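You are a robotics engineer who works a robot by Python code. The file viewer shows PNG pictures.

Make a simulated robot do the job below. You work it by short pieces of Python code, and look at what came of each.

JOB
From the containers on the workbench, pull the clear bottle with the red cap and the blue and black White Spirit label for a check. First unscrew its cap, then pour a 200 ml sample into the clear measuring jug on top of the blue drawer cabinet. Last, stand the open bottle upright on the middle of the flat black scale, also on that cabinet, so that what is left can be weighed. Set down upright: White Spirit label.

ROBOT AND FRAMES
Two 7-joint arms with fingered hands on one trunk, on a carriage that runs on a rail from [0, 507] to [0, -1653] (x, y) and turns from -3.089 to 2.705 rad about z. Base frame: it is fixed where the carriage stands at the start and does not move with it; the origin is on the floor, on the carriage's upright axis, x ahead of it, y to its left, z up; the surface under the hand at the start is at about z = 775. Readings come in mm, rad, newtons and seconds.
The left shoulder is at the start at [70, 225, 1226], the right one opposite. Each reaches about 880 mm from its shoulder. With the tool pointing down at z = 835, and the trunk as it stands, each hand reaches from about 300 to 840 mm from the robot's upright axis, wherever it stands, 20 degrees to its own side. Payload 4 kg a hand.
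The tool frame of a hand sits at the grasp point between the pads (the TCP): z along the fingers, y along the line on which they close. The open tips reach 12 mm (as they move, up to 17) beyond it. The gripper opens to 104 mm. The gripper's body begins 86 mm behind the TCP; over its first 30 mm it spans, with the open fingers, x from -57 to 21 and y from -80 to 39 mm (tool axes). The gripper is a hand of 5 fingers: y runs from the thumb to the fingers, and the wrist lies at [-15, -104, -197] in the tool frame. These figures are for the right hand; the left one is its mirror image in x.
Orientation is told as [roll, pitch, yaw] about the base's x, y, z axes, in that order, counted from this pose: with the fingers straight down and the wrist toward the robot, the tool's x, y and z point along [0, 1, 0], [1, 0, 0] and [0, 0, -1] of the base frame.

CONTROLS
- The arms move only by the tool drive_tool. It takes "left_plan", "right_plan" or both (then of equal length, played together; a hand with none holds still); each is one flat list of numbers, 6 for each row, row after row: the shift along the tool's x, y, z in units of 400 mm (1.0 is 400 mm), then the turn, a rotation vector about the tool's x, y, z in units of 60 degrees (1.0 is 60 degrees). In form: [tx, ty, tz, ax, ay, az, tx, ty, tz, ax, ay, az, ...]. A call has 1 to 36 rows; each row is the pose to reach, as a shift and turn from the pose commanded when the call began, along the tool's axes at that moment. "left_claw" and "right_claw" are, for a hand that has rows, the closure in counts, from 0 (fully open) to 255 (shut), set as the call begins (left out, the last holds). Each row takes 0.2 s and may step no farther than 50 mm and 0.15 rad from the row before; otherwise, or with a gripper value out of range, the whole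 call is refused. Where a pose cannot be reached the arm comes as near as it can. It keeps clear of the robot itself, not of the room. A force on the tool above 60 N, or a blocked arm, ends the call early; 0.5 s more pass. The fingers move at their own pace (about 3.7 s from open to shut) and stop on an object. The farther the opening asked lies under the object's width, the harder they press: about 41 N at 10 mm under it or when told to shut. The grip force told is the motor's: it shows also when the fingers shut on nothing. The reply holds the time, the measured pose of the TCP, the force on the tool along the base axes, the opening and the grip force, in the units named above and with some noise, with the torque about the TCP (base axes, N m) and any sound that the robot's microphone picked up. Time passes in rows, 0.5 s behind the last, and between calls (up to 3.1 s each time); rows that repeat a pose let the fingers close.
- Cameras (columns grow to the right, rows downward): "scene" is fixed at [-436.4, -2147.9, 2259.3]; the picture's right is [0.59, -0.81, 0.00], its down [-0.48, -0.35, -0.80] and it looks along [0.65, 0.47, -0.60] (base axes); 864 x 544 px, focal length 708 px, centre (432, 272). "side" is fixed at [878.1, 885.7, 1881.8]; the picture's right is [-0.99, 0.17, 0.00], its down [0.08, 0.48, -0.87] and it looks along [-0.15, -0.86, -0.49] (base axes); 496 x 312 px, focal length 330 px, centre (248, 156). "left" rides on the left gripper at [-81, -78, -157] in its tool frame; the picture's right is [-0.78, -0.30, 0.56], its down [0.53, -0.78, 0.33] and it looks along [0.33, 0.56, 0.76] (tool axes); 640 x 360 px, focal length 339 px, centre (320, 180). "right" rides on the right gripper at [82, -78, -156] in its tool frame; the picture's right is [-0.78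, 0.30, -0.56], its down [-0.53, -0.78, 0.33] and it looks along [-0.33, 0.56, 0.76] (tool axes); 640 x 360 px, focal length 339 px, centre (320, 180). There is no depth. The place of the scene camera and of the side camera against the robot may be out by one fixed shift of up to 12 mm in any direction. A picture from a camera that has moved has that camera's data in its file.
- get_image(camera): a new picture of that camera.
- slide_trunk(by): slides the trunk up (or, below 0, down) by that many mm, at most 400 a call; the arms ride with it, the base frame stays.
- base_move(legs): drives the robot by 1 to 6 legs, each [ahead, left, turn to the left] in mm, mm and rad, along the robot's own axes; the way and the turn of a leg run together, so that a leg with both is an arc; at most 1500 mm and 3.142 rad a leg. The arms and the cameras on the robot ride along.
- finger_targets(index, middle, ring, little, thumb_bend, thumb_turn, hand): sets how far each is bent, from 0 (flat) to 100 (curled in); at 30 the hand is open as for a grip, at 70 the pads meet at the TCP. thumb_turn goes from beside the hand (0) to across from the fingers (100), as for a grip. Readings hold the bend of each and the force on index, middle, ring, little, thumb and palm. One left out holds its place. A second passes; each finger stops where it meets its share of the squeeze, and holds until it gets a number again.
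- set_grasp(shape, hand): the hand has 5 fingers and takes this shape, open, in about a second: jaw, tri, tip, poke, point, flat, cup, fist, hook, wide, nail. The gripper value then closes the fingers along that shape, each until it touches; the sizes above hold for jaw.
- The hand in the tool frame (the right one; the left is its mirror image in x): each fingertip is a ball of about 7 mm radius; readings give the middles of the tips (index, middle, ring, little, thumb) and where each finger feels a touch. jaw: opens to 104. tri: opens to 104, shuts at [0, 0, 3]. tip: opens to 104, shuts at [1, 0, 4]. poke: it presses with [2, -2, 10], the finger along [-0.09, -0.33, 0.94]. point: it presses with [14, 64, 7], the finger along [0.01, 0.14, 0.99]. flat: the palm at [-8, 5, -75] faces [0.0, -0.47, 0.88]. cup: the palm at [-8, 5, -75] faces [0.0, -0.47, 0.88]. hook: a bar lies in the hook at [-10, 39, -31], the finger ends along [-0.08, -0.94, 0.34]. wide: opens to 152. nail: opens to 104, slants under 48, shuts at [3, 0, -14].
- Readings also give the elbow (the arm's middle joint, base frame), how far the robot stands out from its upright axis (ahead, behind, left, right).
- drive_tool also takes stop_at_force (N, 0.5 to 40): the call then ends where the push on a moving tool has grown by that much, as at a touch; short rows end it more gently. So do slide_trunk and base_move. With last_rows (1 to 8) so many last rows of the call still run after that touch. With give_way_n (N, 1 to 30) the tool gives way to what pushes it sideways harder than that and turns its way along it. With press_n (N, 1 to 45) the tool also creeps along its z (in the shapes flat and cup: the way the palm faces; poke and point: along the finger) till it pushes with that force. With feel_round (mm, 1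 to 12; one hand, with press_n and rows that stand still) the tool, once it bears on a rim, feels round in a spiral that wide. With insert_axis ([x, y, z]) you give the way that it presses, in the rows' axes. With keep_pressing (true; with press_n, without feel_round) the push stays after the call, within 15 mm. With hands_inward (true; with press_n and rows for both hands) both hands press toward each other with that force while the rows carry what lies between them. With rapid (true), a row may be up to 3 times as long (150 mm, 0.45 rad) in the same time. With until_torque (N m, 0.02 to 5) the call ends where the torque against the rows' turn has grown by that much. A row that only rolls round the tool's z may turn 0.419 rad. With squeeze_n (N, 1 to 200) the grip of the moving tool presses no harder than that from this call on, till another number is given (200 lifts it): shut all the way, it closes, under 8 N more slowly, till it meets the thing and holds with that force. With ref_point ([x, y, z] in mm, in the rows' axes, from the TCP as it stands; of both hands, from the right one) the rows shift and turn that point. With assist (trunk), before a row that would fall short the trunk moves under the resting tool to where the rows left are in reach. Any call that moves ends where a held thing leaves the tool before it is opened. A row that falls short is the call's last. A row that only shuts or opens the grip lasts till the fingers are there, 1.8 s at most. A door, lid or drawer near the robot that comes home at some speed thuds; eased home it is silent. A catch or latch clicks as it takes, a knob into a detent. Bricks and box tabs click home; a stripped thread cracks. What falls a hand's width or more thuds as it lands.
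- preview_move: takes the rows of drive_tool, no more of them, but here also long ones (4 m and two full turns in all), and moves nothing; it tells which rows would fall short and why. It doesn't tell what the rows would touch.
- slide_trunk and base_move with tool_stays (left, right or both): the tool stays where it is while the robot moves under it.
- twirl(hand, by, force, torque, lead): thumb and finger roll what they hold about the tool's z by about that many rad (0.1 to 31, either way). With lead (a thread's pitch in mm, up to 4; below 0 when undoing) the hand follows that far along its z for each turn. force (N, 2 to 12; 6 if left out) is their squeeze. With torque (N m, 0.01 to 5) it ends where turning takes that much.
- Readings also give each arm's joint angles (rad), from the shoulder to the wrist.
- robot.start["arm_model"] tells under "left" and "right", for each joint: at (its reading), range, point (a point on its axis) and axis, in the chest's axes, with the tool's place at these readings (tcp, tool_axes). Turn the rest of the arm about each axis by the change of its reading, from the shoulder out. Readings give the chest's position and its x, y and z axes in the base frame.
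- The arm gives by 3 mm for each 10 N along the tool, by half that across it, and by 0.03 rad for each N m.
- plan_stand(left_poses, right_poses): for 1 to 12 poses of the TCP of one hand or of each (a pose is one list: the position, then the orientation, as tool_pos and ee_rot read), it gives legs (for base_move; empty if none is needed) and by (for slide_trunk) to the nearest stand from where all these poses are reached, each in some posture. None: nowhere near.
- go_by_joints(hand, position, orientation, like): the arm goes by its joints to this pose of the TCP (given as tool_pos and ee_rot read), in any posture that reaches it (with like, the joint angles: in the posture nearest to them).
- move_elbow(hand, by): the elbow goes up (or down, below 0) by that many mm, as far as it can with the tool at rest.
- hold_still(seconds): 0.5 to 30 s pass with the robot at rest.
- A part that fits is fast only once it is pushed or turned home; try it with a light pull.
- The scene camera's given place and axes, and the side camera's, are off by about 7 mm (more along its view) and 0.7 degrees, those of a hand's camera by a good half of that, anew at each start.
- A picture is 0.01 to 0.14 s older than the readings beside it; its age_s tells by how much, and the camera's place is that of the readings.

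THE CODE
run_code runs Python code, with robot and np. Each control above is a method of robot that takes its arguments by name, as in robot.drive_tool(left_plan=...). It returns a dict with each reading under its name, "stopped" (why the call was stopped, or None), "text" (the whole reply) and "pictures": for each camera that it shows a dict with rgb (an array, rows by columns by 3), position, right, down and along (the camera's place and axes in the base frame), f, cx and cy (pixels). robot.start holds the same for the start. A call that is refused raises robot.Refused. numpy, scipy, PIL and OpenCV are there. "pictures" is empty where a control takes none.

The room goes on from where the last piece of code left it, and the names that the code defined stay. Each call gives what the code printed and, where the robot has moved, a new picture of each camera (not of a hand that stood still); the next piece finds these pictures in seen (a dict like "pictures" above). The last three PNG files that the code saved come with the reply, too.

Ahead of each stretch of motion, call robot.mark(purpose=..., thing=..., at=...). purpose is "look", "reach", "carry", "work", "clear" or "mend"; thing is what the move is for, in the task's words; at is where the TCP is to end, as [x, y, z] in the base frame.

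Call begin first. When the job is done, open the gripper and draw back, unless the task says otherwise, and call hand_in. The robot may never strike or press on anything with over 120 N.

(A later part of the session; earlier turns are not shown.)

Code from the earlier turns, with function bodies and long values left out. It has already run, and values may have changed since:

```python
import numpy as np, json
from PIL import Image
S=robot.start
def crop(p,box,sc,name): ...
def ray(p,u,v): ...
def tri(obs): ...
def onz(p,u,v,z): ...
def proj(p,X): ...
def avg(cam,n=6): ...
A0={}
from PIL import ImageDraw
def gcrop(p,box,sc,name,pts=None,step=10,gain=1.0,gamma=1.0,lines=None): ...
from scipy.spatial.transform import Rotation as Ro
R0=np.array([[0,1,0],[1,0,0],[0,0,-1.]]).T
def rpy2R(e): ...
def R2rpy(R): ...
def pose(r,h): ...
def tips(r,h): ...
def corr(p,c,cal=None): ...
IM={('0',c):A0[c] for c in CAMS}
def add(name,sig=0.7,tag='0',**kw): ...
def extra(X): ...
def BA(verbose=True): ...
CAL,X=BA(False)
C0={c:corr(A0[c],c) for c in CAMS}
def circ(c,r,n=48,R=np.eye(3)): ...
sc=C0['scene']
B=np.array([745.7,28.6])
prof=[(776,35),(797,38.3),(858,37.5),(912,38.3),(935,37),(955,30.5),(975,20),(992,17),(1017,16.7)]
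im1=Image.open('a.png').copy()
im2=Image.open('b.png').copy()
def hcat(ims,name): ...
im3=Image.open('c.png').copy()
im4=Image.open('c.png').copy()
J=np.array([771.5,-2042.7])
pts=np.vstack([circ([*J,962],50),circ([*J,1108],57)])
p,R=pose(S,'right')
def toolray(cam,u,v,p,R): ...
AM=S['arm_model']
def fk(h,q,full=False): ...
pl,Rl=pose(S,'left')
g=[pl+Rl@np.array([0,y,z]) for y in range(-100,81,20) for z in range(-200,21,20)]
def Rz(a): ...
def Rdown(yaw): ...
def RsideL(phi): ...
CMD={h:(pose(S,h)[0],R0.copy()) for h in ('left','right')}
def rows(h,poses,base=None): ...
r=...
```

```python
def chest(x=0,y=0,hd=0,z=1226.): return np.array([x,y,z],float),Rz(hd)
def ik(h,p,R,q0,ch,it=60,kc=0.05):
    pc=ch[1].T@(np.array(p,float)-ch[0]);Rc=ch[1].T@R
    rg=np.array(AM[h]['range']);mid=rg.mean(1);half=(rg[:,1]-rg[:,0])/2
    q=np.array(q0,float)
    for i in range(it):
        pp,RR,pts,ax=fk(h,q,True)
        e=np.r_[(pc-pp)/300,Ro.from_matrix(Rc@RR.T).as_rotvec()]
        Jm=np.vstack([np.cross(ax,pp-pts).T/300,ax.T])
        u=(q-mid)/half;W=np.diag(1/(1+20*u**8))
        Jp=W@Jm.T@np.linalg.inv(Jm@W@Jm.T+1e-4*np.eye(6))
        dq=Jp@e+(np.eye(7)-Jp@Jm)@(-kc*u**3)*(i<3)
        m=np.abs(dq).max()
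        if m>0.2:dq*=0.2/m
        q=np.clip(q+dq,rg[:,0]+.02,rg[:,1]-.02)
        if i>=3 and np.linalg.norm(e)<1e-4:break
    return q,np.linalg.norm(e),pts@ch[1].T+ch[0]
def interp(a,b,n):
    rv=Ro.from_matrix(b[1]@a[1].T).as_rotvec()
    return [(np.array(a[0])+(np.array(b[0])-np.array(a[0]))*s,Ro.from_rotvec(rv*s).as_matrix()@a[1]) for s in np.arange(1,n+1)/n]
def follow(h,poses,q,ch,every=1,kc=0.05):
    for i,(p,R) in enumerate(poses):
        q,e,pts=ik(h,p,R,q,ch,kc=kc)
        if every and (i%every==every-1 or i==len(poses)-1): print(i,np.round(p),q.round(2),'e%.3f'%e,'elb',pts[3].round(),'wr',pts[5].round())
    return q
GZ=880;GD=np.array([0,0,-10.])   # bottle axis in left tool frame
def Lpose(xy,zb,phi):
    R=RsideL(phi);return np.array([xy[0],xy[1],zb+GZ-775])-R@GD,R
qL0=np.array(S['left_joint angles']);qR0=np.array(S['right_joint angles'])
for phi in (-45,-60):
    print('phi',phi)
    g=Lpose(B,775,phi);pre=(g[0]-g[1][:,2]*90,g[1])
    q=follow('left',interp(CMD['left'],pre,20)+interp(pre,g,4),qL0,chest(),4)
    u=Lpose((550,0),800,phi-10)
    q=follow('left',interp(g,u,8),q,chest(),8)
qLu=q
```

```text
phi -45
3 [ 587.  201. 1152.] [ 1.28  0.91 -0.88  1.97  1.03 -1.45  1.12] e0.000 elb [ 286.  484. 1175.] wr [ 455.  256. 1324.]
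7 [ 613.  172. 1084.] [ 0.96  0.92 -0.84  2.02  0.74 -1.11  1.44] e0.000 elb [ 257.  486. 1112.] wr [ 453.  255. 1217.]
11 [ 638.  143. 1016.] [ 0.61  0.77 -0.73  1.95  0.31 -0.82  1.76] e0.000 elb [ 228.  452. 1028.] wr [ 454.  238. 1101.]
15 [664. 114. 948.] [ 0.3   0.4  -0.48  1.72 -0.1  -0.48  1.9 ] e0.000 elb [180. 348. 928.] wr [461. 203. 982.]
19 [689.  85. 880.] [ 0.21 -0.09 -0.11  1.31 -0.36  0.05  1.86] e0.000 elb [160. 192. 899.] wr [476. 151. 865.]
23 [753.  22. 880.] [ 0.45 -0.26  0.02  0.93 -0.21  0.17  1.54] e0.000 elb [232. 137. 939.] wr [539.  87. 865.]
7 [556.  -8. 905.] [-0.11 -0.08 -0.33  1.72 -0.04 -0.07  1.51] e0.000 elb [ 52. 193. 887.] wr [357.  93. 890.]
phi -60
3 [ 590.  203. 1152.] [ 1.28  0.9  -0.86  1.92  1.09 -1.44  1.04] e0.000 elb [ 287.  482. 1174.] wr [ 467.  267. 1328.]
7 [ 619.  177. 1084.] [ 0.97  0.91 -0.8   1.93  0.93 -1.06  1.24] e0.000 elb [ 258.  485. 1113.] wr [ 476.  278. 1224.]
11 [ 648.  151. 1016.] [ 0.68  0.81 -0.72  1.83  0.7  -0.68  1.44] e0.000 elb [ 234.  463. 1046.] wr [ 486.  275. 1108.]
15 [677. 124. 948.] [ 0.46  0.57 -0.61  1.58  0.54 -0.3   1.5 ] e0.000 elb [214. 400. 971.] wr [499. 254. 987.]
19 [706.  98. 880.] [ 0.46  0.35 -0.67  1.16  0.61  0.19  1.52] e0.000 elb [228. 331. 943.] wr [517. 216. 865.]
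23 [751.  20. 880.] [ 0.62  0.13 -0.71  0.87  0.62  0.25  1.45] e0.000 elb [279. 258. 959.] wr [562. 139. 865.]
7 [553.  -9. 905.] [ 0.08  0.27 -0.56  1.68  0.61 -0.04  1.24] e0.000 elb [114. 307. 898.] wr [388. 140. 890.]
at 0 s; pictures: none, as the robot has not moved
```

```python
from math import comb
def ease(n):
    s=np.arange(1,n+1)/n;return 0.5-0.5*np.cos(np.pi*s)
def bez(ctrl,n,Ra,Rb,r0=0,r1=1):
    ctrl=[np.array(c,float) for c in ctrl];k=len(ctrl)-1;rv=Ro.from_matrix(Rb@Ra.T).as_rotvec();out=[]
    for i,s in enumerate(ease(n)):
        p=sum(comb(k,j)*s**j*(1-s)**(k-j)*c for j,c in enumerate(ctrl))
        t=np.clip(((i+1)/n-r0)/(r1-r0),0,1);t=0.5-0.5*np.cos(np.pi*t)
        out.append((p,Ro.from_rotvec(rv*t).as_matrix()@Ra))
    return out
def steps(h,ps):
    a=[CMD[h]]+ps
    return round(max(np.linalg.norm(np.array(x[0])-y[0]) for x,y in zip(a,a[1:])),1),round(max(Ro.from_matrix(x[1].T@y[1]).magnitude() for x,y in zip(a,a[1:])),3)
LAST=S
def drive(L=None,R=None,**kw):
    global LAST
    a={}
    if L: a['left_plan']=rows('left',L)
    if R: a['right_plan']=rows('right',R)
    r=robot.drive_tool(**a,**kw);LAST=r
    for h,ps in (('left',L),('right',R)):
        if ps:
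            m=pose(r,h)
            print(h,'err',(m[0]-ps[-1][0]).round(1),np.degrees(Ro.from_matrix(m[1]@ps[-1][1].T).as_rotvec()).round(2))
            CMD[h]=m if r['stopped'] else (np.array(ps[-1][0],float),ps[-1][1])
    if r['stopped']: print('STOPPED',r['stopped'])
    return r
def show(r,h=None):
    for l in r['text'].split('\n'):
        if h is None or not l.startswith('left' if h=='right' else 'right'): print(l)
PHI=-52
g=Lpose(B,775,PHI);pre=(g[0]-g[1][:,2]*85,g[1])
ps=bez([CMD['left'][0],[600,200,1050],pre[0]-g[1][:,2]*70+[0,0,25],pre[0]],22,R0,g[1],0,0.97)
print(steps('left',ps))
if steps('left',ps)[1]>0.148:
    ps=bez([CMD['left'][0],[600,200,1050],pre[0]-g[1][:,2]*70+[0,0,25],pre[0]],25,R0,g[1],0,0.97)
pv=robot.preview_move(left_plan=rows('left',ps+[g]));print(pv['text'])
if 'fall short' not in pv['text'] or 'no row' in pv['text']:
    robot.mark(purpose='reach',thing='White Spirit bottle',at=[float(v) for v in g[0]])
    r=robot.set_grasp(shape='wide',hand='left');show(r,'left')
    r=drive(L=ps);show(r,'left')
```

```text
(np.float64(31.6), 0.123)
every row is in reach
left fingertips at the last pose, as now bent (base frame): [[799.0, 54.0, 886.0], [801.0, 54.0, 869.0], [799.0, 57.0, 852.0], [785.0, 71.0, 837.0], [707.0, -17.0, 880.0]]
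time: 0.9
left_tool_pos: [561.6, 229.8, 1220.6]
left_ee_rot: [-0.001, 0.001, 0.0]
left_ft_force: [-0.4, 0.3, -0.2]
left_torque: [-0.01, -0.02, -0.01]
left_opening: 149.6
left_finger_force: 0.1
left_shape: wide
left_bend: [15.0, 17.0, 16.0, 6.0, 0.0, 100.0]
left_finger forces: [0.1, 0.0, 0.1, 0.0, 0.0, 0.0]
left_fingertips: [[-5.9, 80.8, -12.9], [11.3, 81.3, -12.1], [28.0, 79.8, -13.0], [43.9, 73.2, -32.8], [-0.1, -82.7, -14.2]]
left_joint angles: [1.538, 0.819, -0.915, 1.841, 1.166, -1.794, 0.826]
left_elbow: [315.4, 461.2, 1229.9]
trunk travel left (down, up): [-721.0, 219.0]
robot x, y, heading: [2.4, -0.8, 0.002]
stands out: [657.0, 228.0, 727.0, 1873.0]
chest position: [-0.3, -1.2, 1226.9]
chest axes: [[1.0, 0.0, 0.0], [0.0, 1.0, 0.0], [0.0, 0.0, 1.0]]
left err [-0.4 -1.2 -1.4] [-0.02  0.2   0.1 ]
time: 5.6
left_tool_pos: [699.1, 86.5, 878.6]
left_ee_rot: [-1.569, 0.003, 0.665]
left_ft_force: [0.7, 0.3, 0.4]
left_torque: [0.01, 0.0, 0.02]
left_opening: 151.6
left_finger_force: 0.2
left_shape: wide
left_bend: [14.0, 16.0, 13.0, 2.0, 0.0, 100.0]
left_finger forces: [0.1, 0.0, 0.1, 0.0, 0.0, 0.0]
left_fingertips: [[-5.9, 82.8, -14.6], [10.8, 83.6, -12.8], [28.4, 83.7, -17.3], [45.5, 75.2, -35.6], [0.3, -84.6, -15.3]]
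left_joint angles: [0.295, 0.098, -0.297, 1.237, 0.007, 0.073, 1.74]
left_elbow: [186.4, 252.9, 909.0]
left joints allow a turn about the tool's z of: [1.047, -2.793]
trunk travel left (down, up): [-721.0, 219.0]
robot x, y, heading: [2.4, -0.8, 0.002]
stands out: [767.0, 228.0, 727.0, 1873.0]
chest position: [-0.3, -1.3, 1227.4]
chest axes: [[1.0, 0.0, 0.0], [0.0, 1.0, 0.0001], [0.0, -0.0001, 1.0]]
at 6 s; pictures: scene, left, side
```

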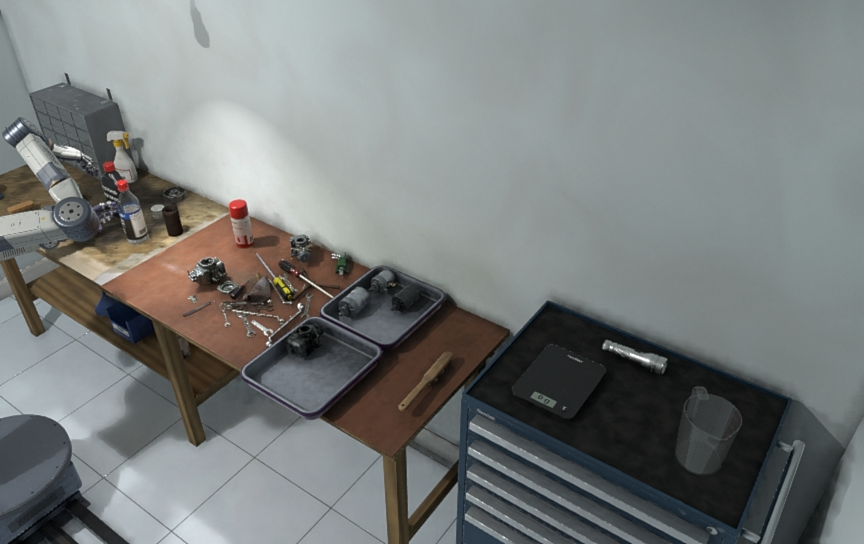

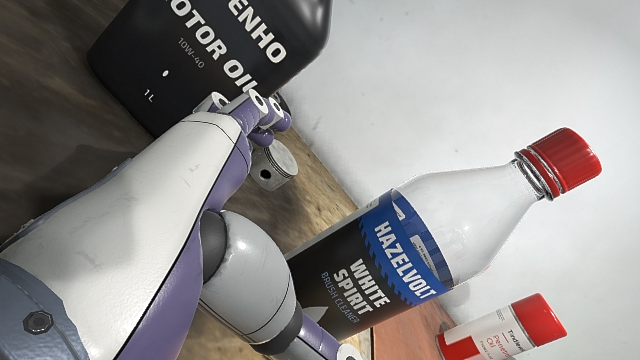

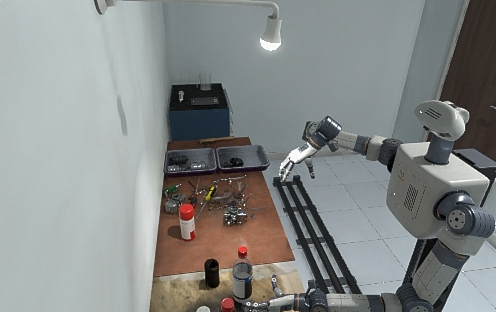

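```python
A1,_=avg('left',4);c1=corr(A1,'left');S1=LAST
prof=[(912,38.3),(935,37),(955,30.5),(975,20),(992,17),(1017,16.7)]
pts=np.vstack([circ([*B,z],r,60) for z,r in prof])
gcrop(A1,(330,110,630,340),4.5,'a.png',pts=proj(c1,pts))
import cv2
def rectify(c,center,w,h,res,name,gamma=1.0,step=10,gain=1.0,ex=None,ez=(0,0,1.)):
    # picture resampled onto the upright plane through center that faces the camera
    center=np.array(center,float);ez=np.array(ez,float);d=center-c['position']
    if ex is None: ex=np.cross(d,ez)
    ex=np.array(ex)/np.linalg.norm(ex)
    xs=np.arange(-w/2,w/2,1/res);zs=np.arange(h/2,-h/2,-1/res)
    G=center+xs[None,:,None]*ex+zs[:,None,None]*ez
    uv=proj(c,G.reshape(-1,3)).reshape(len(zs),len(xs),2).astype(np.float32)-0.5
    im=cv2.remap(c['rgb'].astype(np.float32),uv[...,0],uv[...,1],cv2.INTER_CUBIC)
    im=Image.fromarray(np.clip((np.clip(im,0,255)/255)**gamma*255*gain,0,255).astype(np.uint8));dr=ImageDraw.Draw(im)
    for x in np.arange(-(w//2//step)*step,w/2,step):
        u=(x+w/2)*res;dr.line([u,0,u,8],fill=(255,0,255));dr.text((u-8,9),'%d'%x,fill=(255,0,255))
        for z in np.arange(-(h//2//step)*step,h/2,step):
            v=(h/2-z)*res;dr.ellipse([u-1,v-1,u+1,v+1],fill=(0,200,0))
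    for z in np.arange(-(h//2//step)*step,h/2,step):
        v=(h/2-z)*res;dr.text((2,v-5),'%d'%(z+center[2]),fill=(255,0,255))
    im.save(name);return ex
print(rectify(c1,[*B,950],110,160,7,'b.png'),c1['position'])
```

```text
[-0.54749982 -0.8368058   0.        ] [538.46469959 164.18855682 959.2076885 ]
at 6 s; pictures: a.png, b.png
```

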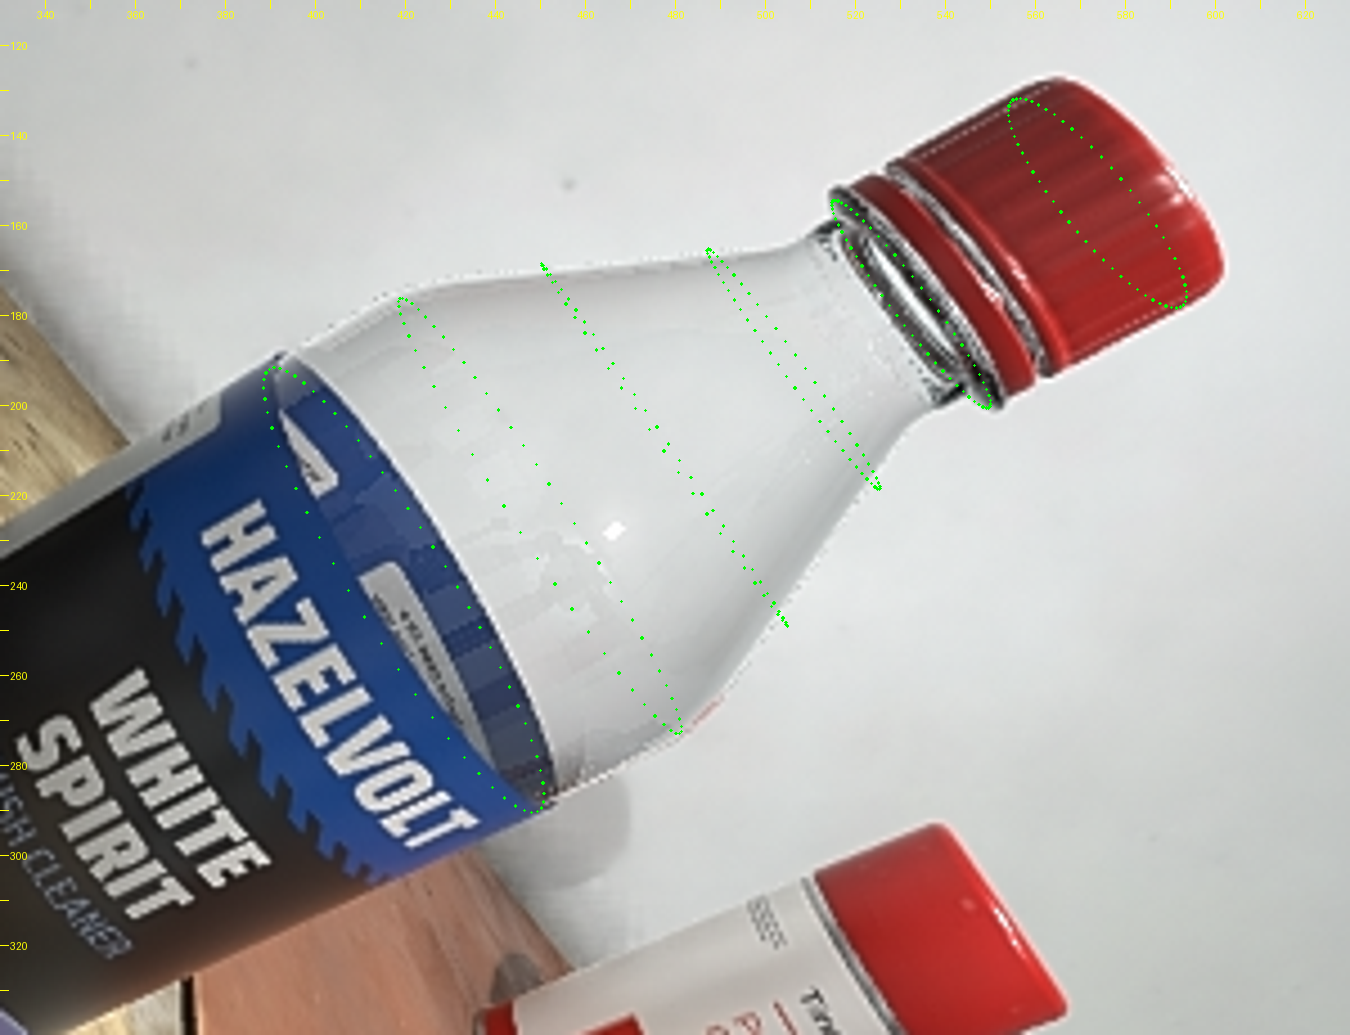

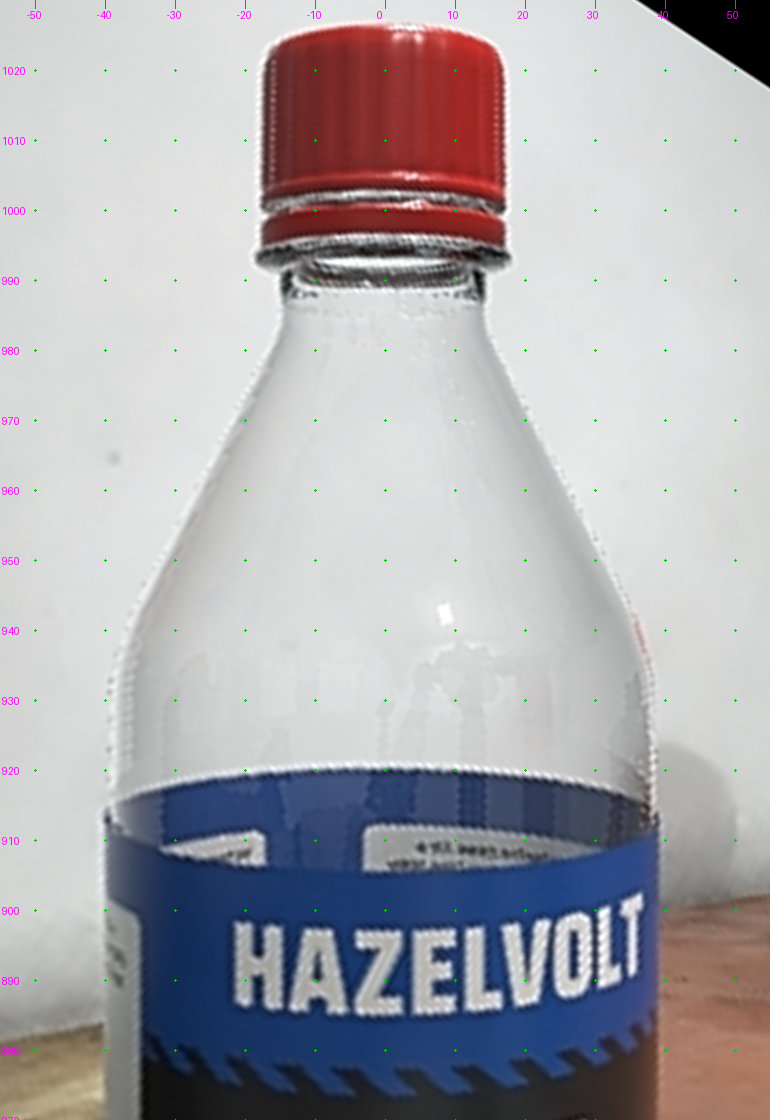

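```python
IM[('1','left')]=A1
ex=np.array([-0.5475,-0.8368,0])
add('capW',0.7,'1',left=tuple(proj(c1,np.array([*B,1022.7])-0.2*ex)[0]))
gcrop(A1,(240,120,320,200),8,'a.png');i1=Image.open('a.png').copy()
gcrop(A1,(500,280,580,360),8,'a.png');i2=Image.open('a.png').copy()
hcat([i1,i2],'a.png')
print(proj(c1,X['piston']),proj(c1,X['spray']))
# letters H and T of HAZELVOLT
add('H',0.6,left=(470+266/7,20+728/7));add('H',0.8,'1',left=(330+238/4.5,110+533/4.5))
add('T',0.6,left=(470+563/7,20+632/7),right=(100+410/7,712/7));add('T',0.8,'1',left=(330+452/4.5,110+833/4.5))
CAL,X=BA()
```

```text
[[285.08229251 158.20349602]] [[551.76452435 314.29645447]]
scene [3.8 1.7 5.1] [0.32 0.61 0.54]
side [2.9 0.7 0.9] [ 0.22 -0.07 -0.85]
left [-2.3  0.7 -0.9] [0.07 0.33 0.15]
right [ 2.9  1.7 -6. ] [-0.1  0.5  0.8]
H [724.7  61.9 901.6] [('0le', [0.5, -0.0]), ('1le', [-0.2, -0.4])]
T [709.4  13.5 902.8] [('0le', [0.7, -0.6]), ('0ri', [-0.6, -0.0]), ('1le', [-0.3, -0.3])]
br1 [1090.3  566.7 1129.6] [('0le', [-0.0, -0.0]), ('0sc', [0.0, 0.1])]
br2 [1088.7  859.6 1131.5] [('0le', [-0.0, -0.0]), ('0sc', [0.0, 0.1])]
cabBL [ 1072.5 -1498.3   969.4] [('0sc', [-0.1, -0.1]), ('0si', [-0.0, 0.5])]
cabBR [ 1073.  -2169.9   969.3] [('0sc', [0.1, -0.0]), ('0si', [0.2, -0.3])]
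cabFL [  622.2 -1498.4   969.3] [('0sc', [0.2, -0.0]), ('0si', [0.2, -0.1])]
cabFR [  622.6 -2170.1   969.5] [('0sc', [-0.1, 0.1]), ('0si', [-0.4, -0.1])]
capW [ 744.2   29.4 1021.3] [('0le', [-0.3, -0.0]), ('0ri', [-0.2, -0.5]), ('0sc', [0.0, 0.2]), ('0si', [-0.2, -0.4]), ('1le', [0.1, 0.9])]
disp [  711.1 -1674.3   977.9] [('0sc', [-0.1, 0.0]), ('0si', [-0.1, -0.4])]
drum [1022.9  162.2  811.7] [('0le', [0.0, 0.0]), ('0sc', [0.0, -0.0])]
logo [  887.4 -1673.6   977.9] [('0sc', [0.0, 0.0]), ('0si', [-0.1, 0.2])]
oilcap [ 818.4  223.4 1001.3] [('0le', [-0.1, 0.1]), ('0sc', [0.2, 0.2]), ('0si', [-0.0, -0.3])]
pc [1087.4  520.6 1076.7] [('0le', [-0.1, -0.0]), ('0sc', [-0.0, 0.2])]
piston [895.8 106.7 814. ] [('0le', [-0.4, 0.3]), ('0ri', [0.8, 0.3]), ('0sc', [-0.3, -0.7]), ('0si', [0.4, 0.4])]
spray [ 948.  -325.9  952.9] [('0sc', [-0.2, 0.2]), ('0si', [-0.3, -0.1])]
tblBL [1096.  -115.7  777.7] [('0ri', [-0.3, 0.3]), ('0si', [-0.5, -0.2])]
tblBR [ 1094.  -1371.1   777.7] [('0sc', [0.0, -0.1]), ('0si', [0.1, 0.1])]
tblFL [ 488.6 -112.3  777.7] [('0ri', [0.0, -0.1]), ('0sc', [-0.2, 0.2]), ('0si', [-0.0, -0.2])]
tblFR [  485.8 -1372.3   777.7] [('0sc', [0.0, -0.0]), ('0si', [0.1, 0.2])]
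at 6 s; pictures: a.png
```

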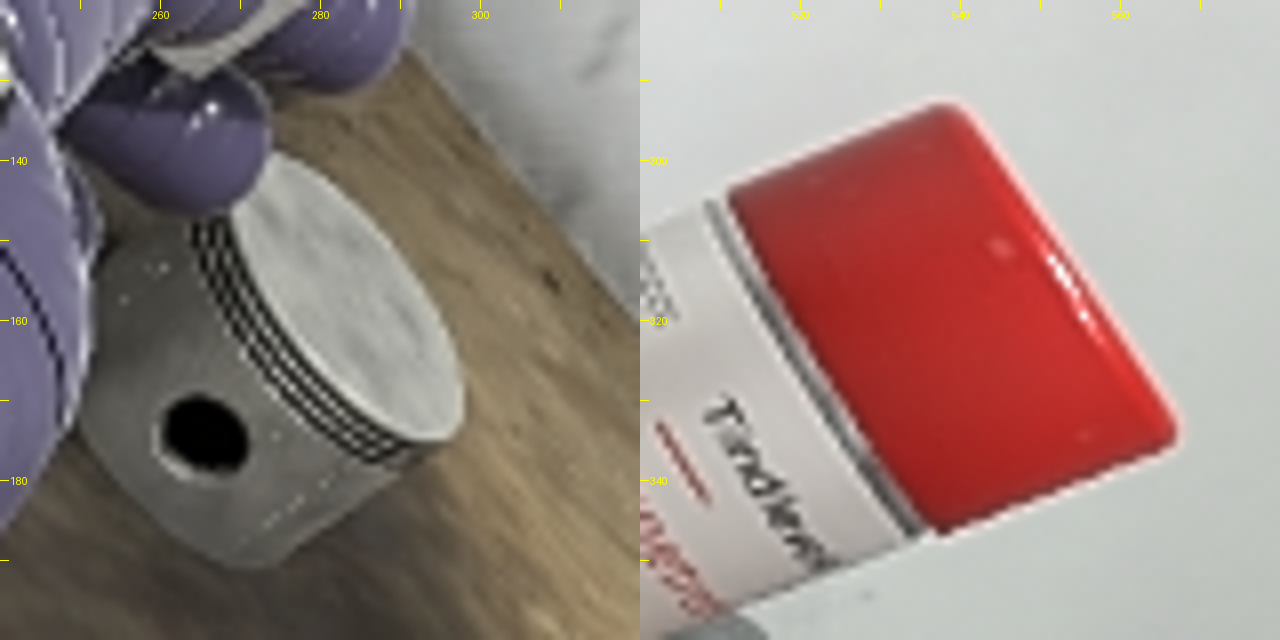

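```python
add('piston',0.6,'1',left=(283,156.8));add('spray',0.8,'1',left=(553,313))
CAL,X=BA(False);print(X['capW'],X['H'],X['T'],{c:np.r_[CAL[c][:3],np.degrees(CAL[c][3:])].round(2) for c in CAL})
B=X['capW'][:2].copy()
g=Lpose(B,775,PHI);g=(g[0]+[0.3,0.8,1.0],g[1])
ps=bez([CMD['left'][0],g[0]],7,g[1],g[1])+[g]*2
r=drive(L=ps,left_claw=70);show(r,'left')
```

```text
[ 743.51332126   30.22013075 1020.72493531] [723.20275845  62.9713887  902.08652872] [708.3392211   14.56793478 903.02120002] {'scene': array([ 4.59, -0.79,  5.66,  0.28,  0.58,  0.47]), 'side': array([ 3.04,  0.83, -1.62,  0.2 , -0.11, -1.  ]), 'left': array([-2.4 , -0.34, -0.31, -0.2 ,  0.36,  0.19]), 'right': array([ 3.53,  1.77, -6.32, -0.09,  0.35,  0.65])}
left err [-0.3 -0.8 -1.4] [-0.08  0.08  0.1 ]
time: 7.5
left_tool_pos: [749.7, 22.3, 879.6]
left_ee_rot: [-1.571, 0.002, 0.665]
left_ft_force: [0.4, -0.6, 0.2]
left_mean force: [-0.42, -0.04, 0.23]
left_torque: [0.02, 0.01, -0.03]
left_opening: 111.2
left_finger_force: 0.1
left_shape: wide
left_bend: [29.0, 28.0, 28.0, 28.0, 38.0, 97.0]
left_finger forces: [0.0, 0.0, 0.0, 0.0, 0.0, 0.0]
left_fingertips: [[-6.3, 62.0, 0.8], [11.0, 62.4, 2.2], [28.1, 62.3, -0.9], [43.3, 60.3, -20.9], [-0.6, -61.3, 0.1]]
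left_joint angles: [0.478, -0.089, -0.241, 0.925, -0.033, 0.161, 1.637]
left_elbow: [240.8, 190.3, 936.6]
left joints allow a turn about the tool's z of: [0.524, -2.269]
trunk travel left (down, up): [-721.0, 219.0]
robot x, y, heading: [2.4, -0.8, 0.002]
stands out: [810.0, 228.0, 727.0, 1873.0]
chest position: [-0.4, -1.2, 1227.4]
chest axes: [[1.0, 0.0, 0.0001], [0.0, 1.0, 0.0], [-0.0001, 0.0, 1.0]]
at 8 s; pictures: scene, left, side
```

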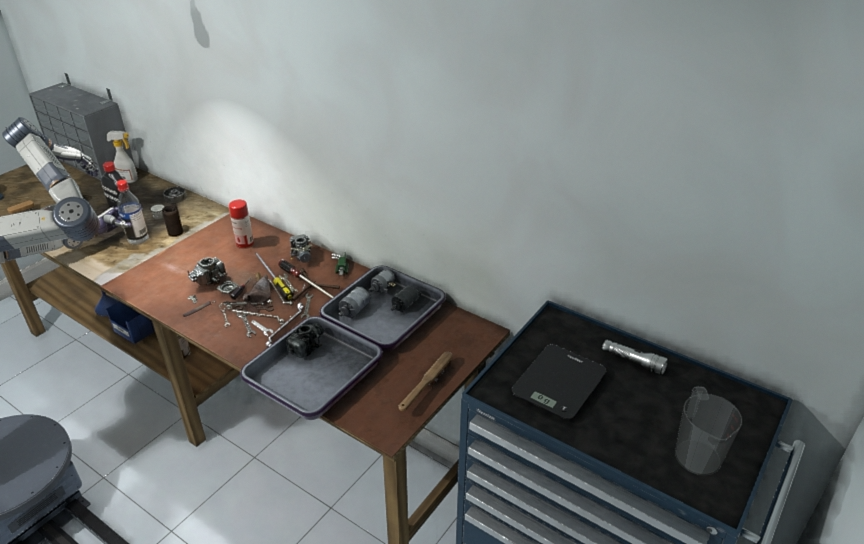

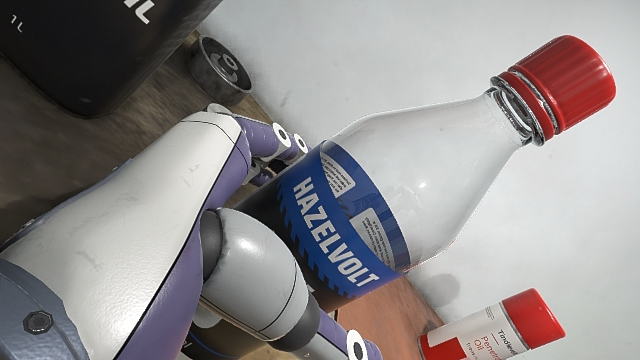

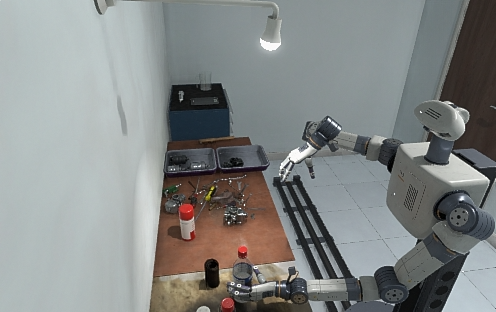

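```python
A2,_=avg('left',4);S2=LAST;c2=corr(A2,'left')
rectify(c2,[*B,950],110,160,7,'a.png')
r=drive(L=[g],left_claw=255);show(r,'left')
A3,_=avg('left',4);S3=LAST;c3=corr(A3,'left')
rectify(c3,[*B,950],110,160,7,'b.png')
hcat([Image.open('a.png').copy(),Image.open('b.png').copy()],'a.png')
import os;os.remove('b.png')
```

```text
left err [-0.4 -1.1 -1.3] [-0.06 -0.12  0.1 ]
time: 10.1
left_tool_pos: [749.6, 22.0, 879.7]
left_ee_rot: [-1.573, -0.001, 0.665]
left_ft_force: [0.5, -0.1, 0.4]
left_mean force: [0.12, -0.14, 0.16]
left_torque: [0.02, -0.09, 0.01]
left_opening: 52.4
left_finger_force: 41.0
left_shape: wide
left_bend: [45.0, 46.0, 46.0, 32.0, 56.0, 99.0]
left_finger forces: [23.2, 13.6, 6.2, 0.0, 39.8, 0.0]
left_fingertips: [[-6.1, 38.4, 3.9], [11.5, 39.8, 4.4], [28.4, 39.2, -0.5], [43.6, 56.7, -19.0], [-1.1, -33.5, 2.8]]
left_touch: [[-6.0, 34.9, 3.2], [10.6, 35.0, 3.6], [26.3, 35.6, -1.2], -, [-1.5, -32.1, -5.0]]
left_joint angles: [0.478, -0.091, -0.241, 0.923, -0.035, 0.164, 1.637]
left_elbow: [240.8, 187.7, 934.7]
left joints allow a turn about the tool's z of: [0.524, -2.269]
trunk travel left (down, up): [-721.0, 219.0]
robot x, y, heading: [2.4, -0.8, 0.002]
stands out: [796.0, 228.0, 727.0, 1873.0]
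chest position: [-0.3, -1.3, 1227.4]
chest axes: [[1.0, 0.0, 0.0], [0.0, 1.0, 0.0001], [0.0, -0.0001, 1.0]]
at 10 s; pictures: scene, left, side, a.png
```

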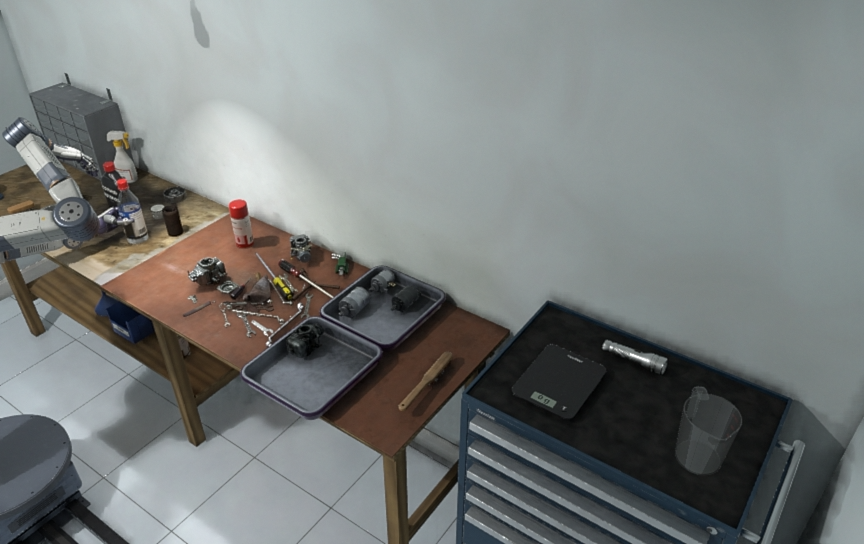

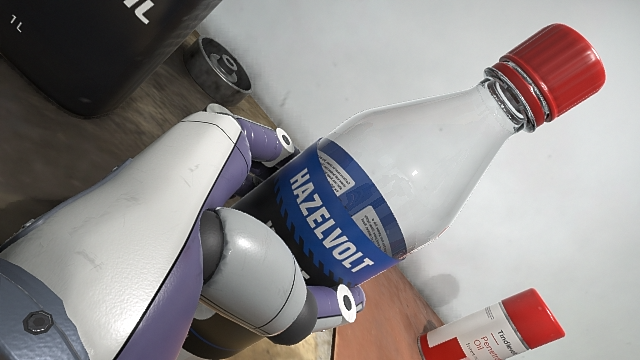

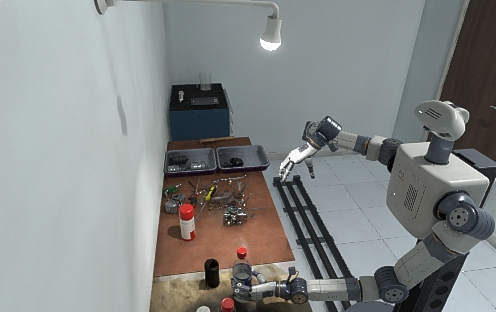

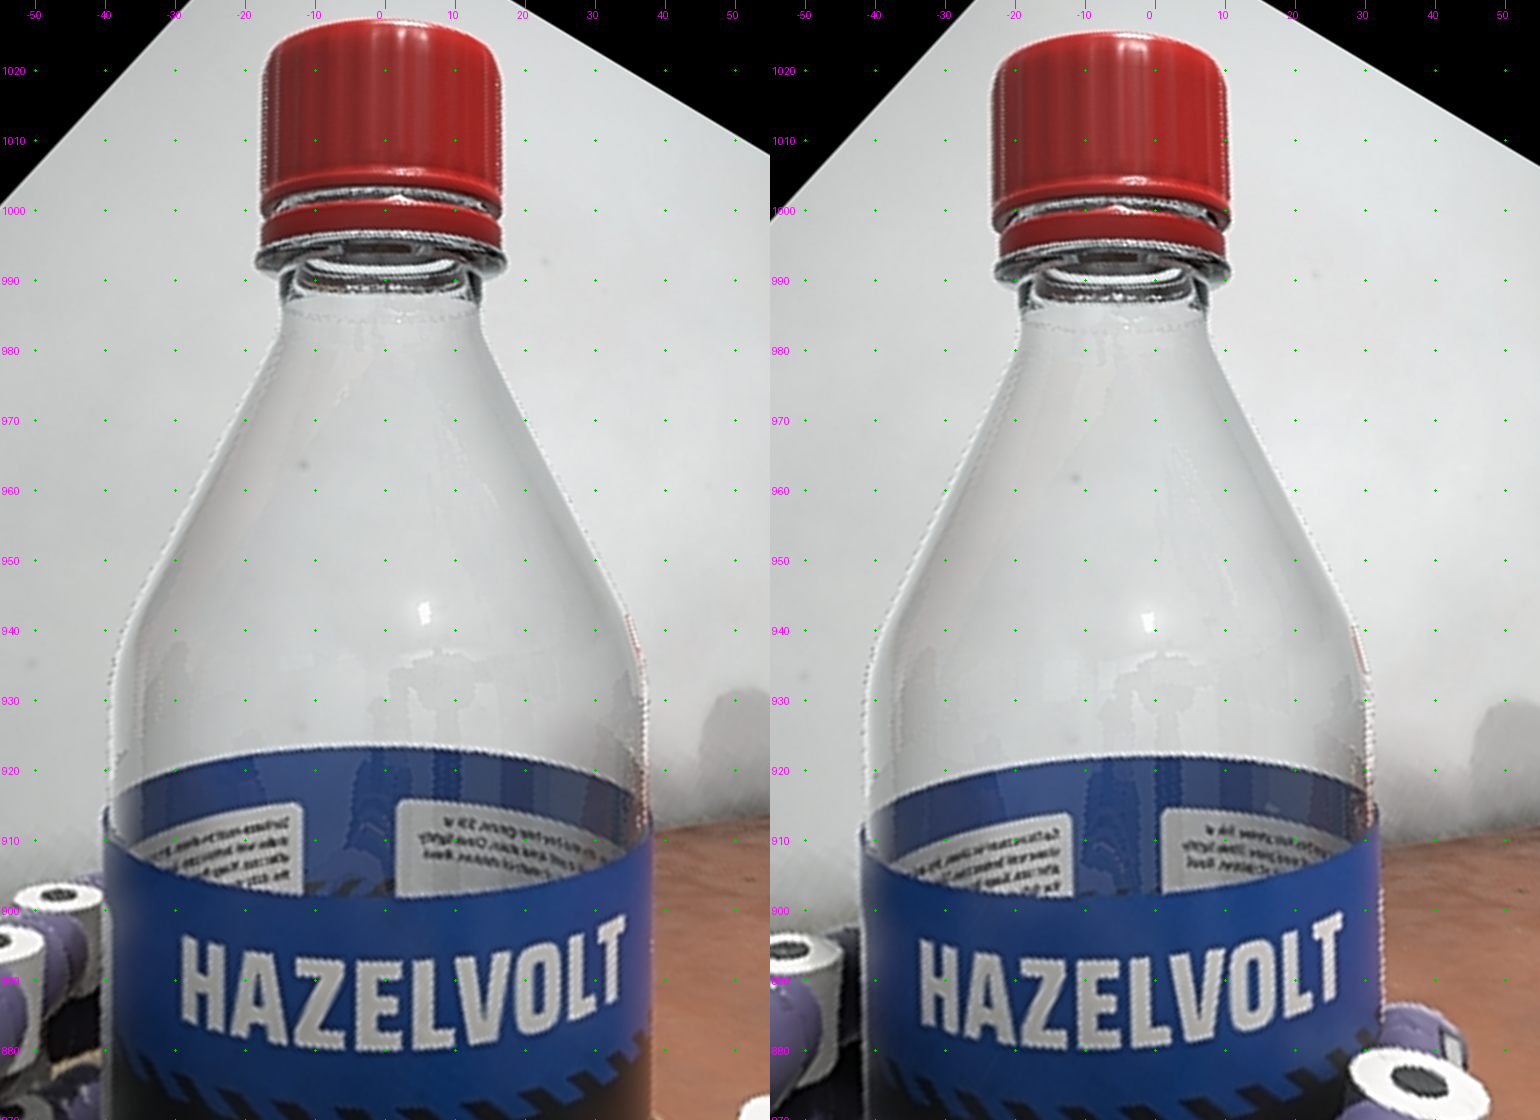

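```python
u=Lpose((550,0),805,-62)
n=18
L=bez([g[0],g[0]+[0,0,45],u[0]+[60,0,10],u[0]],n,g[1],u[1],0.15,1)
capz=1021+30
hov=(np.array([552,0,capz+50.]),Rdown(-85))
Rr=bez([CMD['right'][0],[540,-30,1185],hov[0]],n,R0,hov[1])
print(steps('left',L),steps('right',Rr))
pv=robot.preview_move(left_plan=rows('left',L+[u]*7),right_plan=rows('right',Rr+[(np.array([552,0,capz-5.]),Rdown(y)) for y in (-88,-50,-10,30,50,60,66)]));print(pv['text'])
```

```text
(np.float64(22.5), 0.018) (np.float64(15.6), 0.129)
right hand would fall short: row 25 (row 25: joint 7 at its end (1 is at the shoulder); short by 0.0 mm and 0.087 rad; another posture of the arm reaches the last pose; with assist the robot looks for a place from which the rows are in reach)
left fingertips at the last pose, as now bent (base frame): [[591.0, 6.0, 916.0], [591.0, 6.0, 899.0], [589.0, 9.0, 882.0], [596.0, 34.0, 867.0], [527.0, -27.0, 911.0]]
right fingertips at the last pose, as now bent (base frame): [[570.0, 56.0, 1044.0], [586.0, 50.0, 1043.0], [601.0, 43.0, 1047.0], [614.0, 35.0, 1066.0], [528.0, -53.0, 1045.0]]
at 10 s; pictures: scene, side
```

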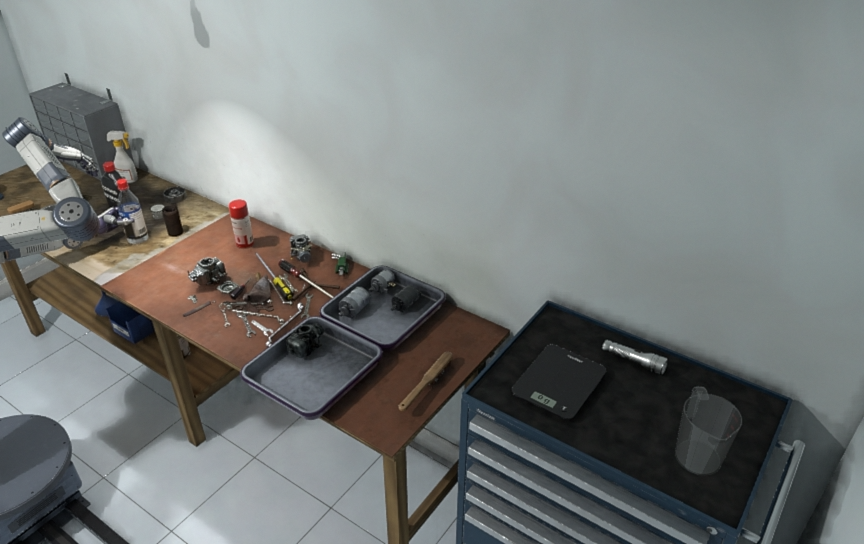

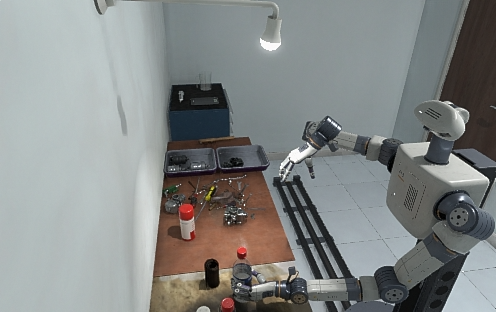

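```python
pv=robot.preview_move(left_plan=rows('left',L+[u]*6),right_plan=rows('right',Rr+[(np.array([552,0,capz-5.]),Rdown(y)) for y in (-90,-97,-104,-111,-118,-125)]));print(pv['text'].split('\n')[0])
robot.mark(purpose='reach',thing='red cap of the White Spirit bottle',at=[552.,0.,float(capz-7)])
r=robot.set_grasp(shape='tri',hand='right')
robot.mark(purpose='carry',thing='White Spirit bottle',at=[float(v) for v in u[0]])
r=drive(L=L+[u]*2,R=Rr+[hov]*2,right_claw=105,squeeze_n=26);show(r)
```

```text
every row is in reach
left err [ 0.3 -0.7  0. ] [-0.16 -0.09 -0.1 ]
right err [0.6 0.  0.8] [-0.18  0.1  -0.08]
time: 15.1
left_tool_pos: [555.0, -9.5, 910.0]
left_ee_rot: [-1.574, 0.0, 0.487]
left_ft_force: [0.1, -0.2, -4.5]
left_mean force: [-0.33, -0.01, -3.54]
left_torque: [0.0, -0.01, 0.0]
left_opening: 55.4
left_finger_force: 25.7
left_shape: wide
left_bend: [47.0, 46.0, 46.0, 43.0, 55.0, 100.0]
left_finger forces: [14.2, 8.6, 4.0, 1.1, 25.9, 0.0]
left_fingertips: [[-5.6, 36.4, 4.3], [12.5, 37.7, 4.9], [28.2, 38.4, 0.0], [43.0, 44.0, -12.7], [2.6, -36.1, 2.3]]
left_touch: [[-5.7, 33.2, 3.2], [11.8, 32.8, 3.5], [27.8, 33.4, -0.6], [43.3, 31.6, -30.4], [2.5, -34.1, -5.5]]
left_joint angles: [-0.028, 0.096, -0.424, 1.723, 0.115, -0.084, 1.534]
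left_elbow: [79.9, 248.5, 888.8]
right_tool_pos: [552.6, 0.0, 1101.8]
right_ee_rot: [-0.002, -0.003, -1.485]
right_ft_force: [0.1, -0.4, -0.2]
right_mean force: [0.08, 0.31, -0.31]
right_torque: [-0.02, 0.02, 0.0]
right_opening: 61.8
right_finger_force: 0.1
right_shape: tri
right_bend: [46.0, 46.0, 95.0, 96.0, 47.0, 100.0]
right_finger forces: [0.1, 0.0, 0.0, 0.1, 0.0, 0.0]
right_fingertips: [[8.4, 37.9, 4.3], [-8.3, 37.6, 3.6], [-25.3, -7.9, -55.4], [-36.4, -8.3, -61.4], [0.1, -37.9, 3.1]]
right_joint angles: [1.911, -0.063, -1.841, 1.194, -1.454, 2.012, -0.529]
right_elbow: [393.9, -182.8, 1334.0]
left joints allow a turn about the tool's z of: [5.411, -1.396]
right joints allow a turn about the tool's z of: [1.047, -2.443]
trunk travel left (down, up): [-721.0, 219.0]
robot x, y, heading: [2.4, -0.8, 0.002]
stands out: [605.0, 228.0, 727.0, 1873.0]
chest position: [0.9, 0.3, 1226.3]
chest axes: [[1.0, 0.0, -0.0004], [0.0, 1.0, -0.0001], [0.0004, 0.0001, 1.0]]
at 15 s; pictures: scene, right, left, side
```

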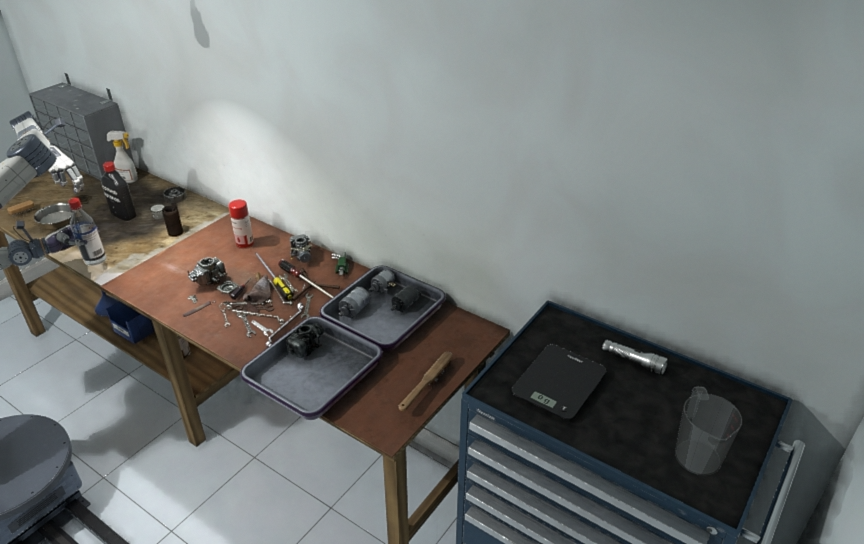

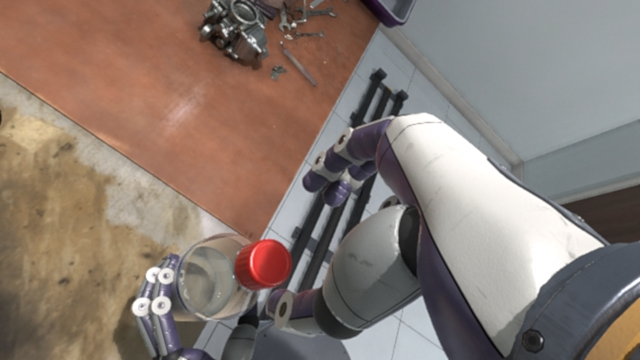

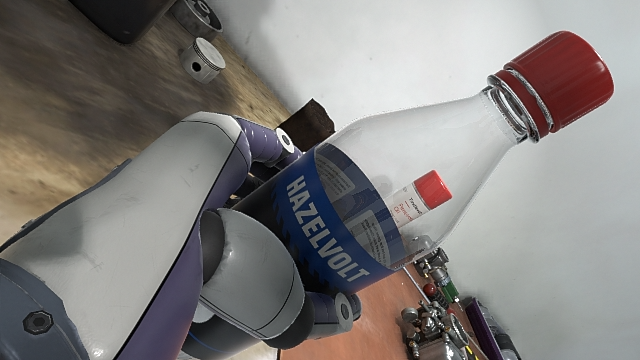

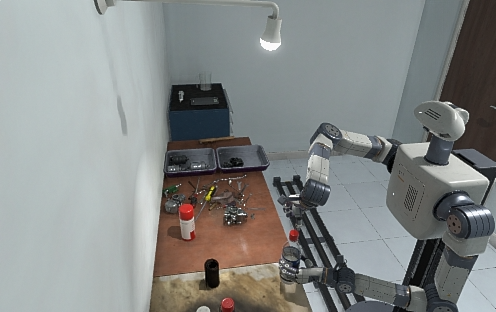

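```python
A4L,_=avg('left',4);A4R,_=avg('right',4);S4=LAST
cl=corr(A4L,'left');cr=corr(A4R,'right')
exl=rectify(cl,[550,0,980],110,160,6,'a.png');print(exl)
C=np.array([550,0.])
pts=np.vstack([circ([*C,1051],16),circ([*C,1028],17),circ([*C,943],38.5)])
gcrop(A4R,(150,210,330,360),6.4,'b.png',pts=np.vstack([proj(cr,pts),proj(cr,tips(S4,'left')),proj(cr,tips(S4,'right'))]))
hcat([Image.open('a.png').copy(),Image.open('b.png').copy()],'a.png');os.remove('b.png')
```

```text
[-0.56724559 -0.82354869  0.        ]
at 15 s; pictures: a.png
```

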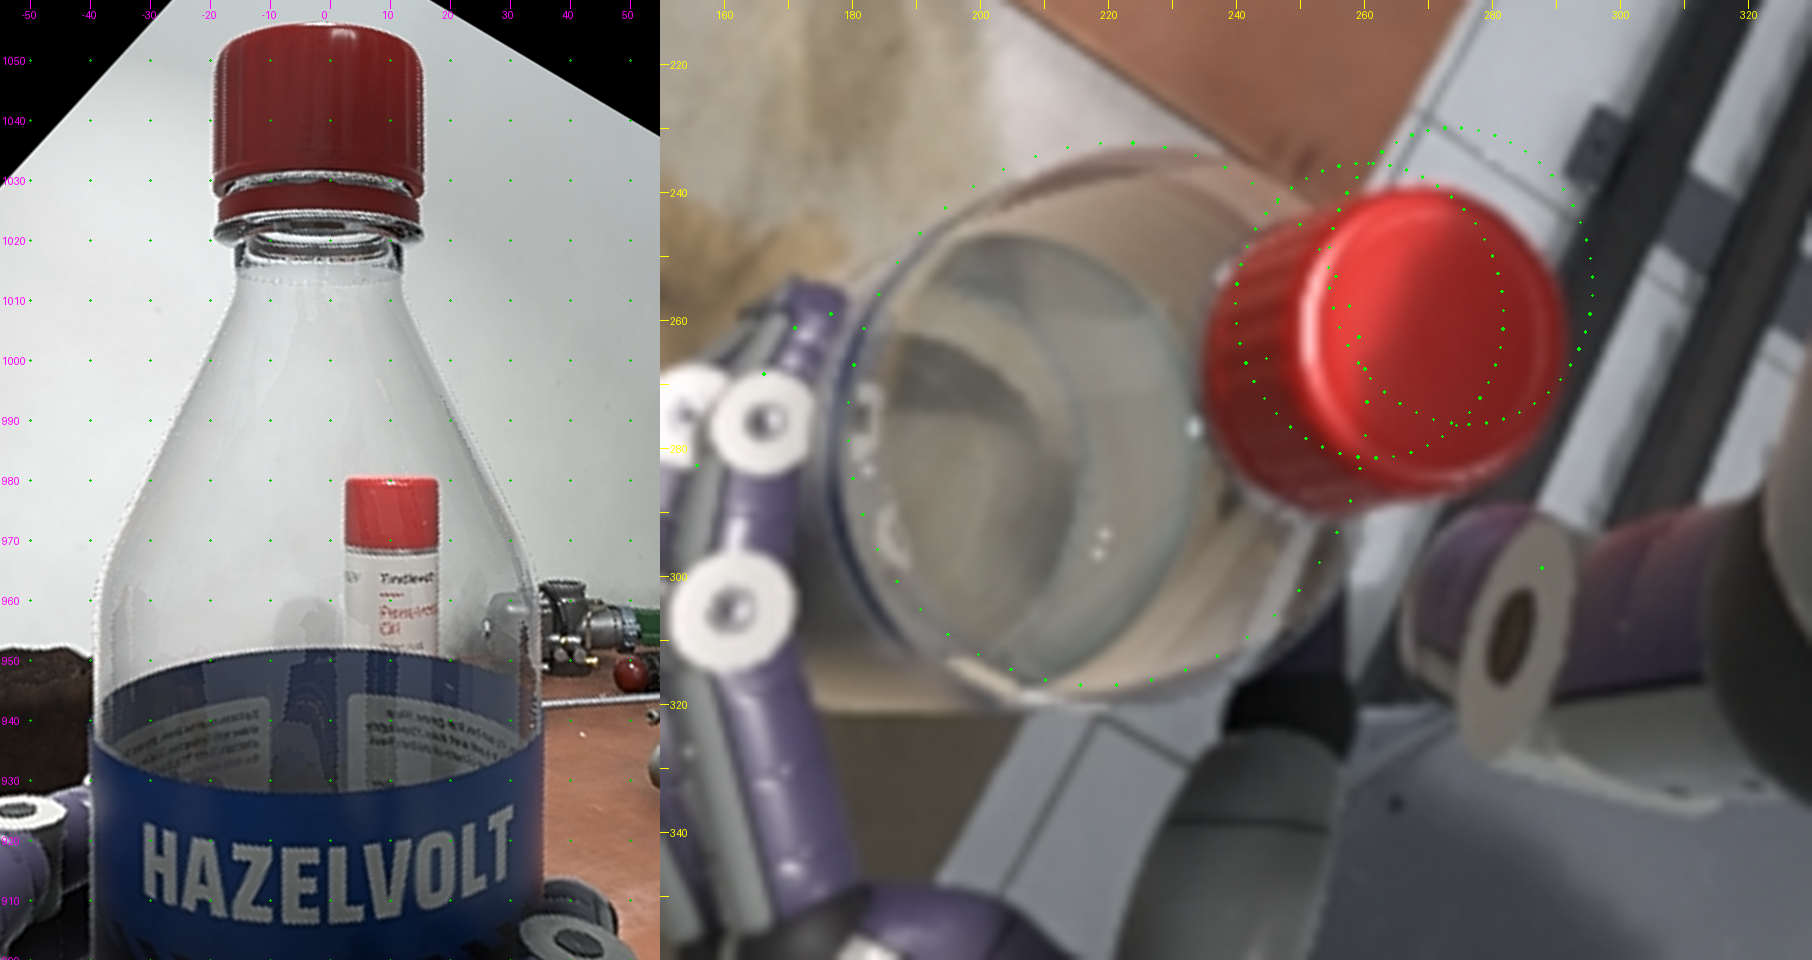

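```python
uvL=proj(cl,np.array([550,0,1050.3])-2*exl)[0]
print(tri([(cl,*uvL),(cr,270.8,263)]))
uv2=proj(cl,np.array([550,0,939.5])-2.2*exl)[0]
print(tri([(cl,*uv2),(cr,218.5,276.5)]))
print(proj(cr,[550,0,943]))
sc=corr(seen['scene'],'scene');sd=corr(seen['side'],'side')
cp=tri([(cl,*uvL),(cr,270.8,263)])[0]
pts=np.vstack([circ(cp,16,20),circ([cp[0],cp[1],939],38.5,30),circ([cp[0],cp[1],824],38.5,30)])
a,_=avg('scene',3);b,_=avg('side',3)
gcrop(a,(50,170,130,280),9,'a.png',pts=proj(sc,np.vstack([pts,tips(S4,'right')])),gamma=.8)
gcrop(b,(265,200,325,305),9.4,'b.png',pts=proj(sd,np.vstack([pts,tips(S4,'right')])),gamma=.8)
gcrop(A4R,(290,130,380,230),6,'c.png',pts=proj(cr,tips(S4,'right')),gamma=.8)
hcat([Image.open(x).copy() for x in ('a.png','b.png','c.png')],'a.png');os.remove('b.png');os.remove('c.png')
```

```text
(array([ 547.4689752 ,    5.68344183, 1047.53160058]), [1.5, 1.5])
(array([550.49814211,   3.16442753, 939.63645414]), [0.8, 0.8])
[[222.65423642 272.8498237 ]]
at 15 s; pictures: a.png
```

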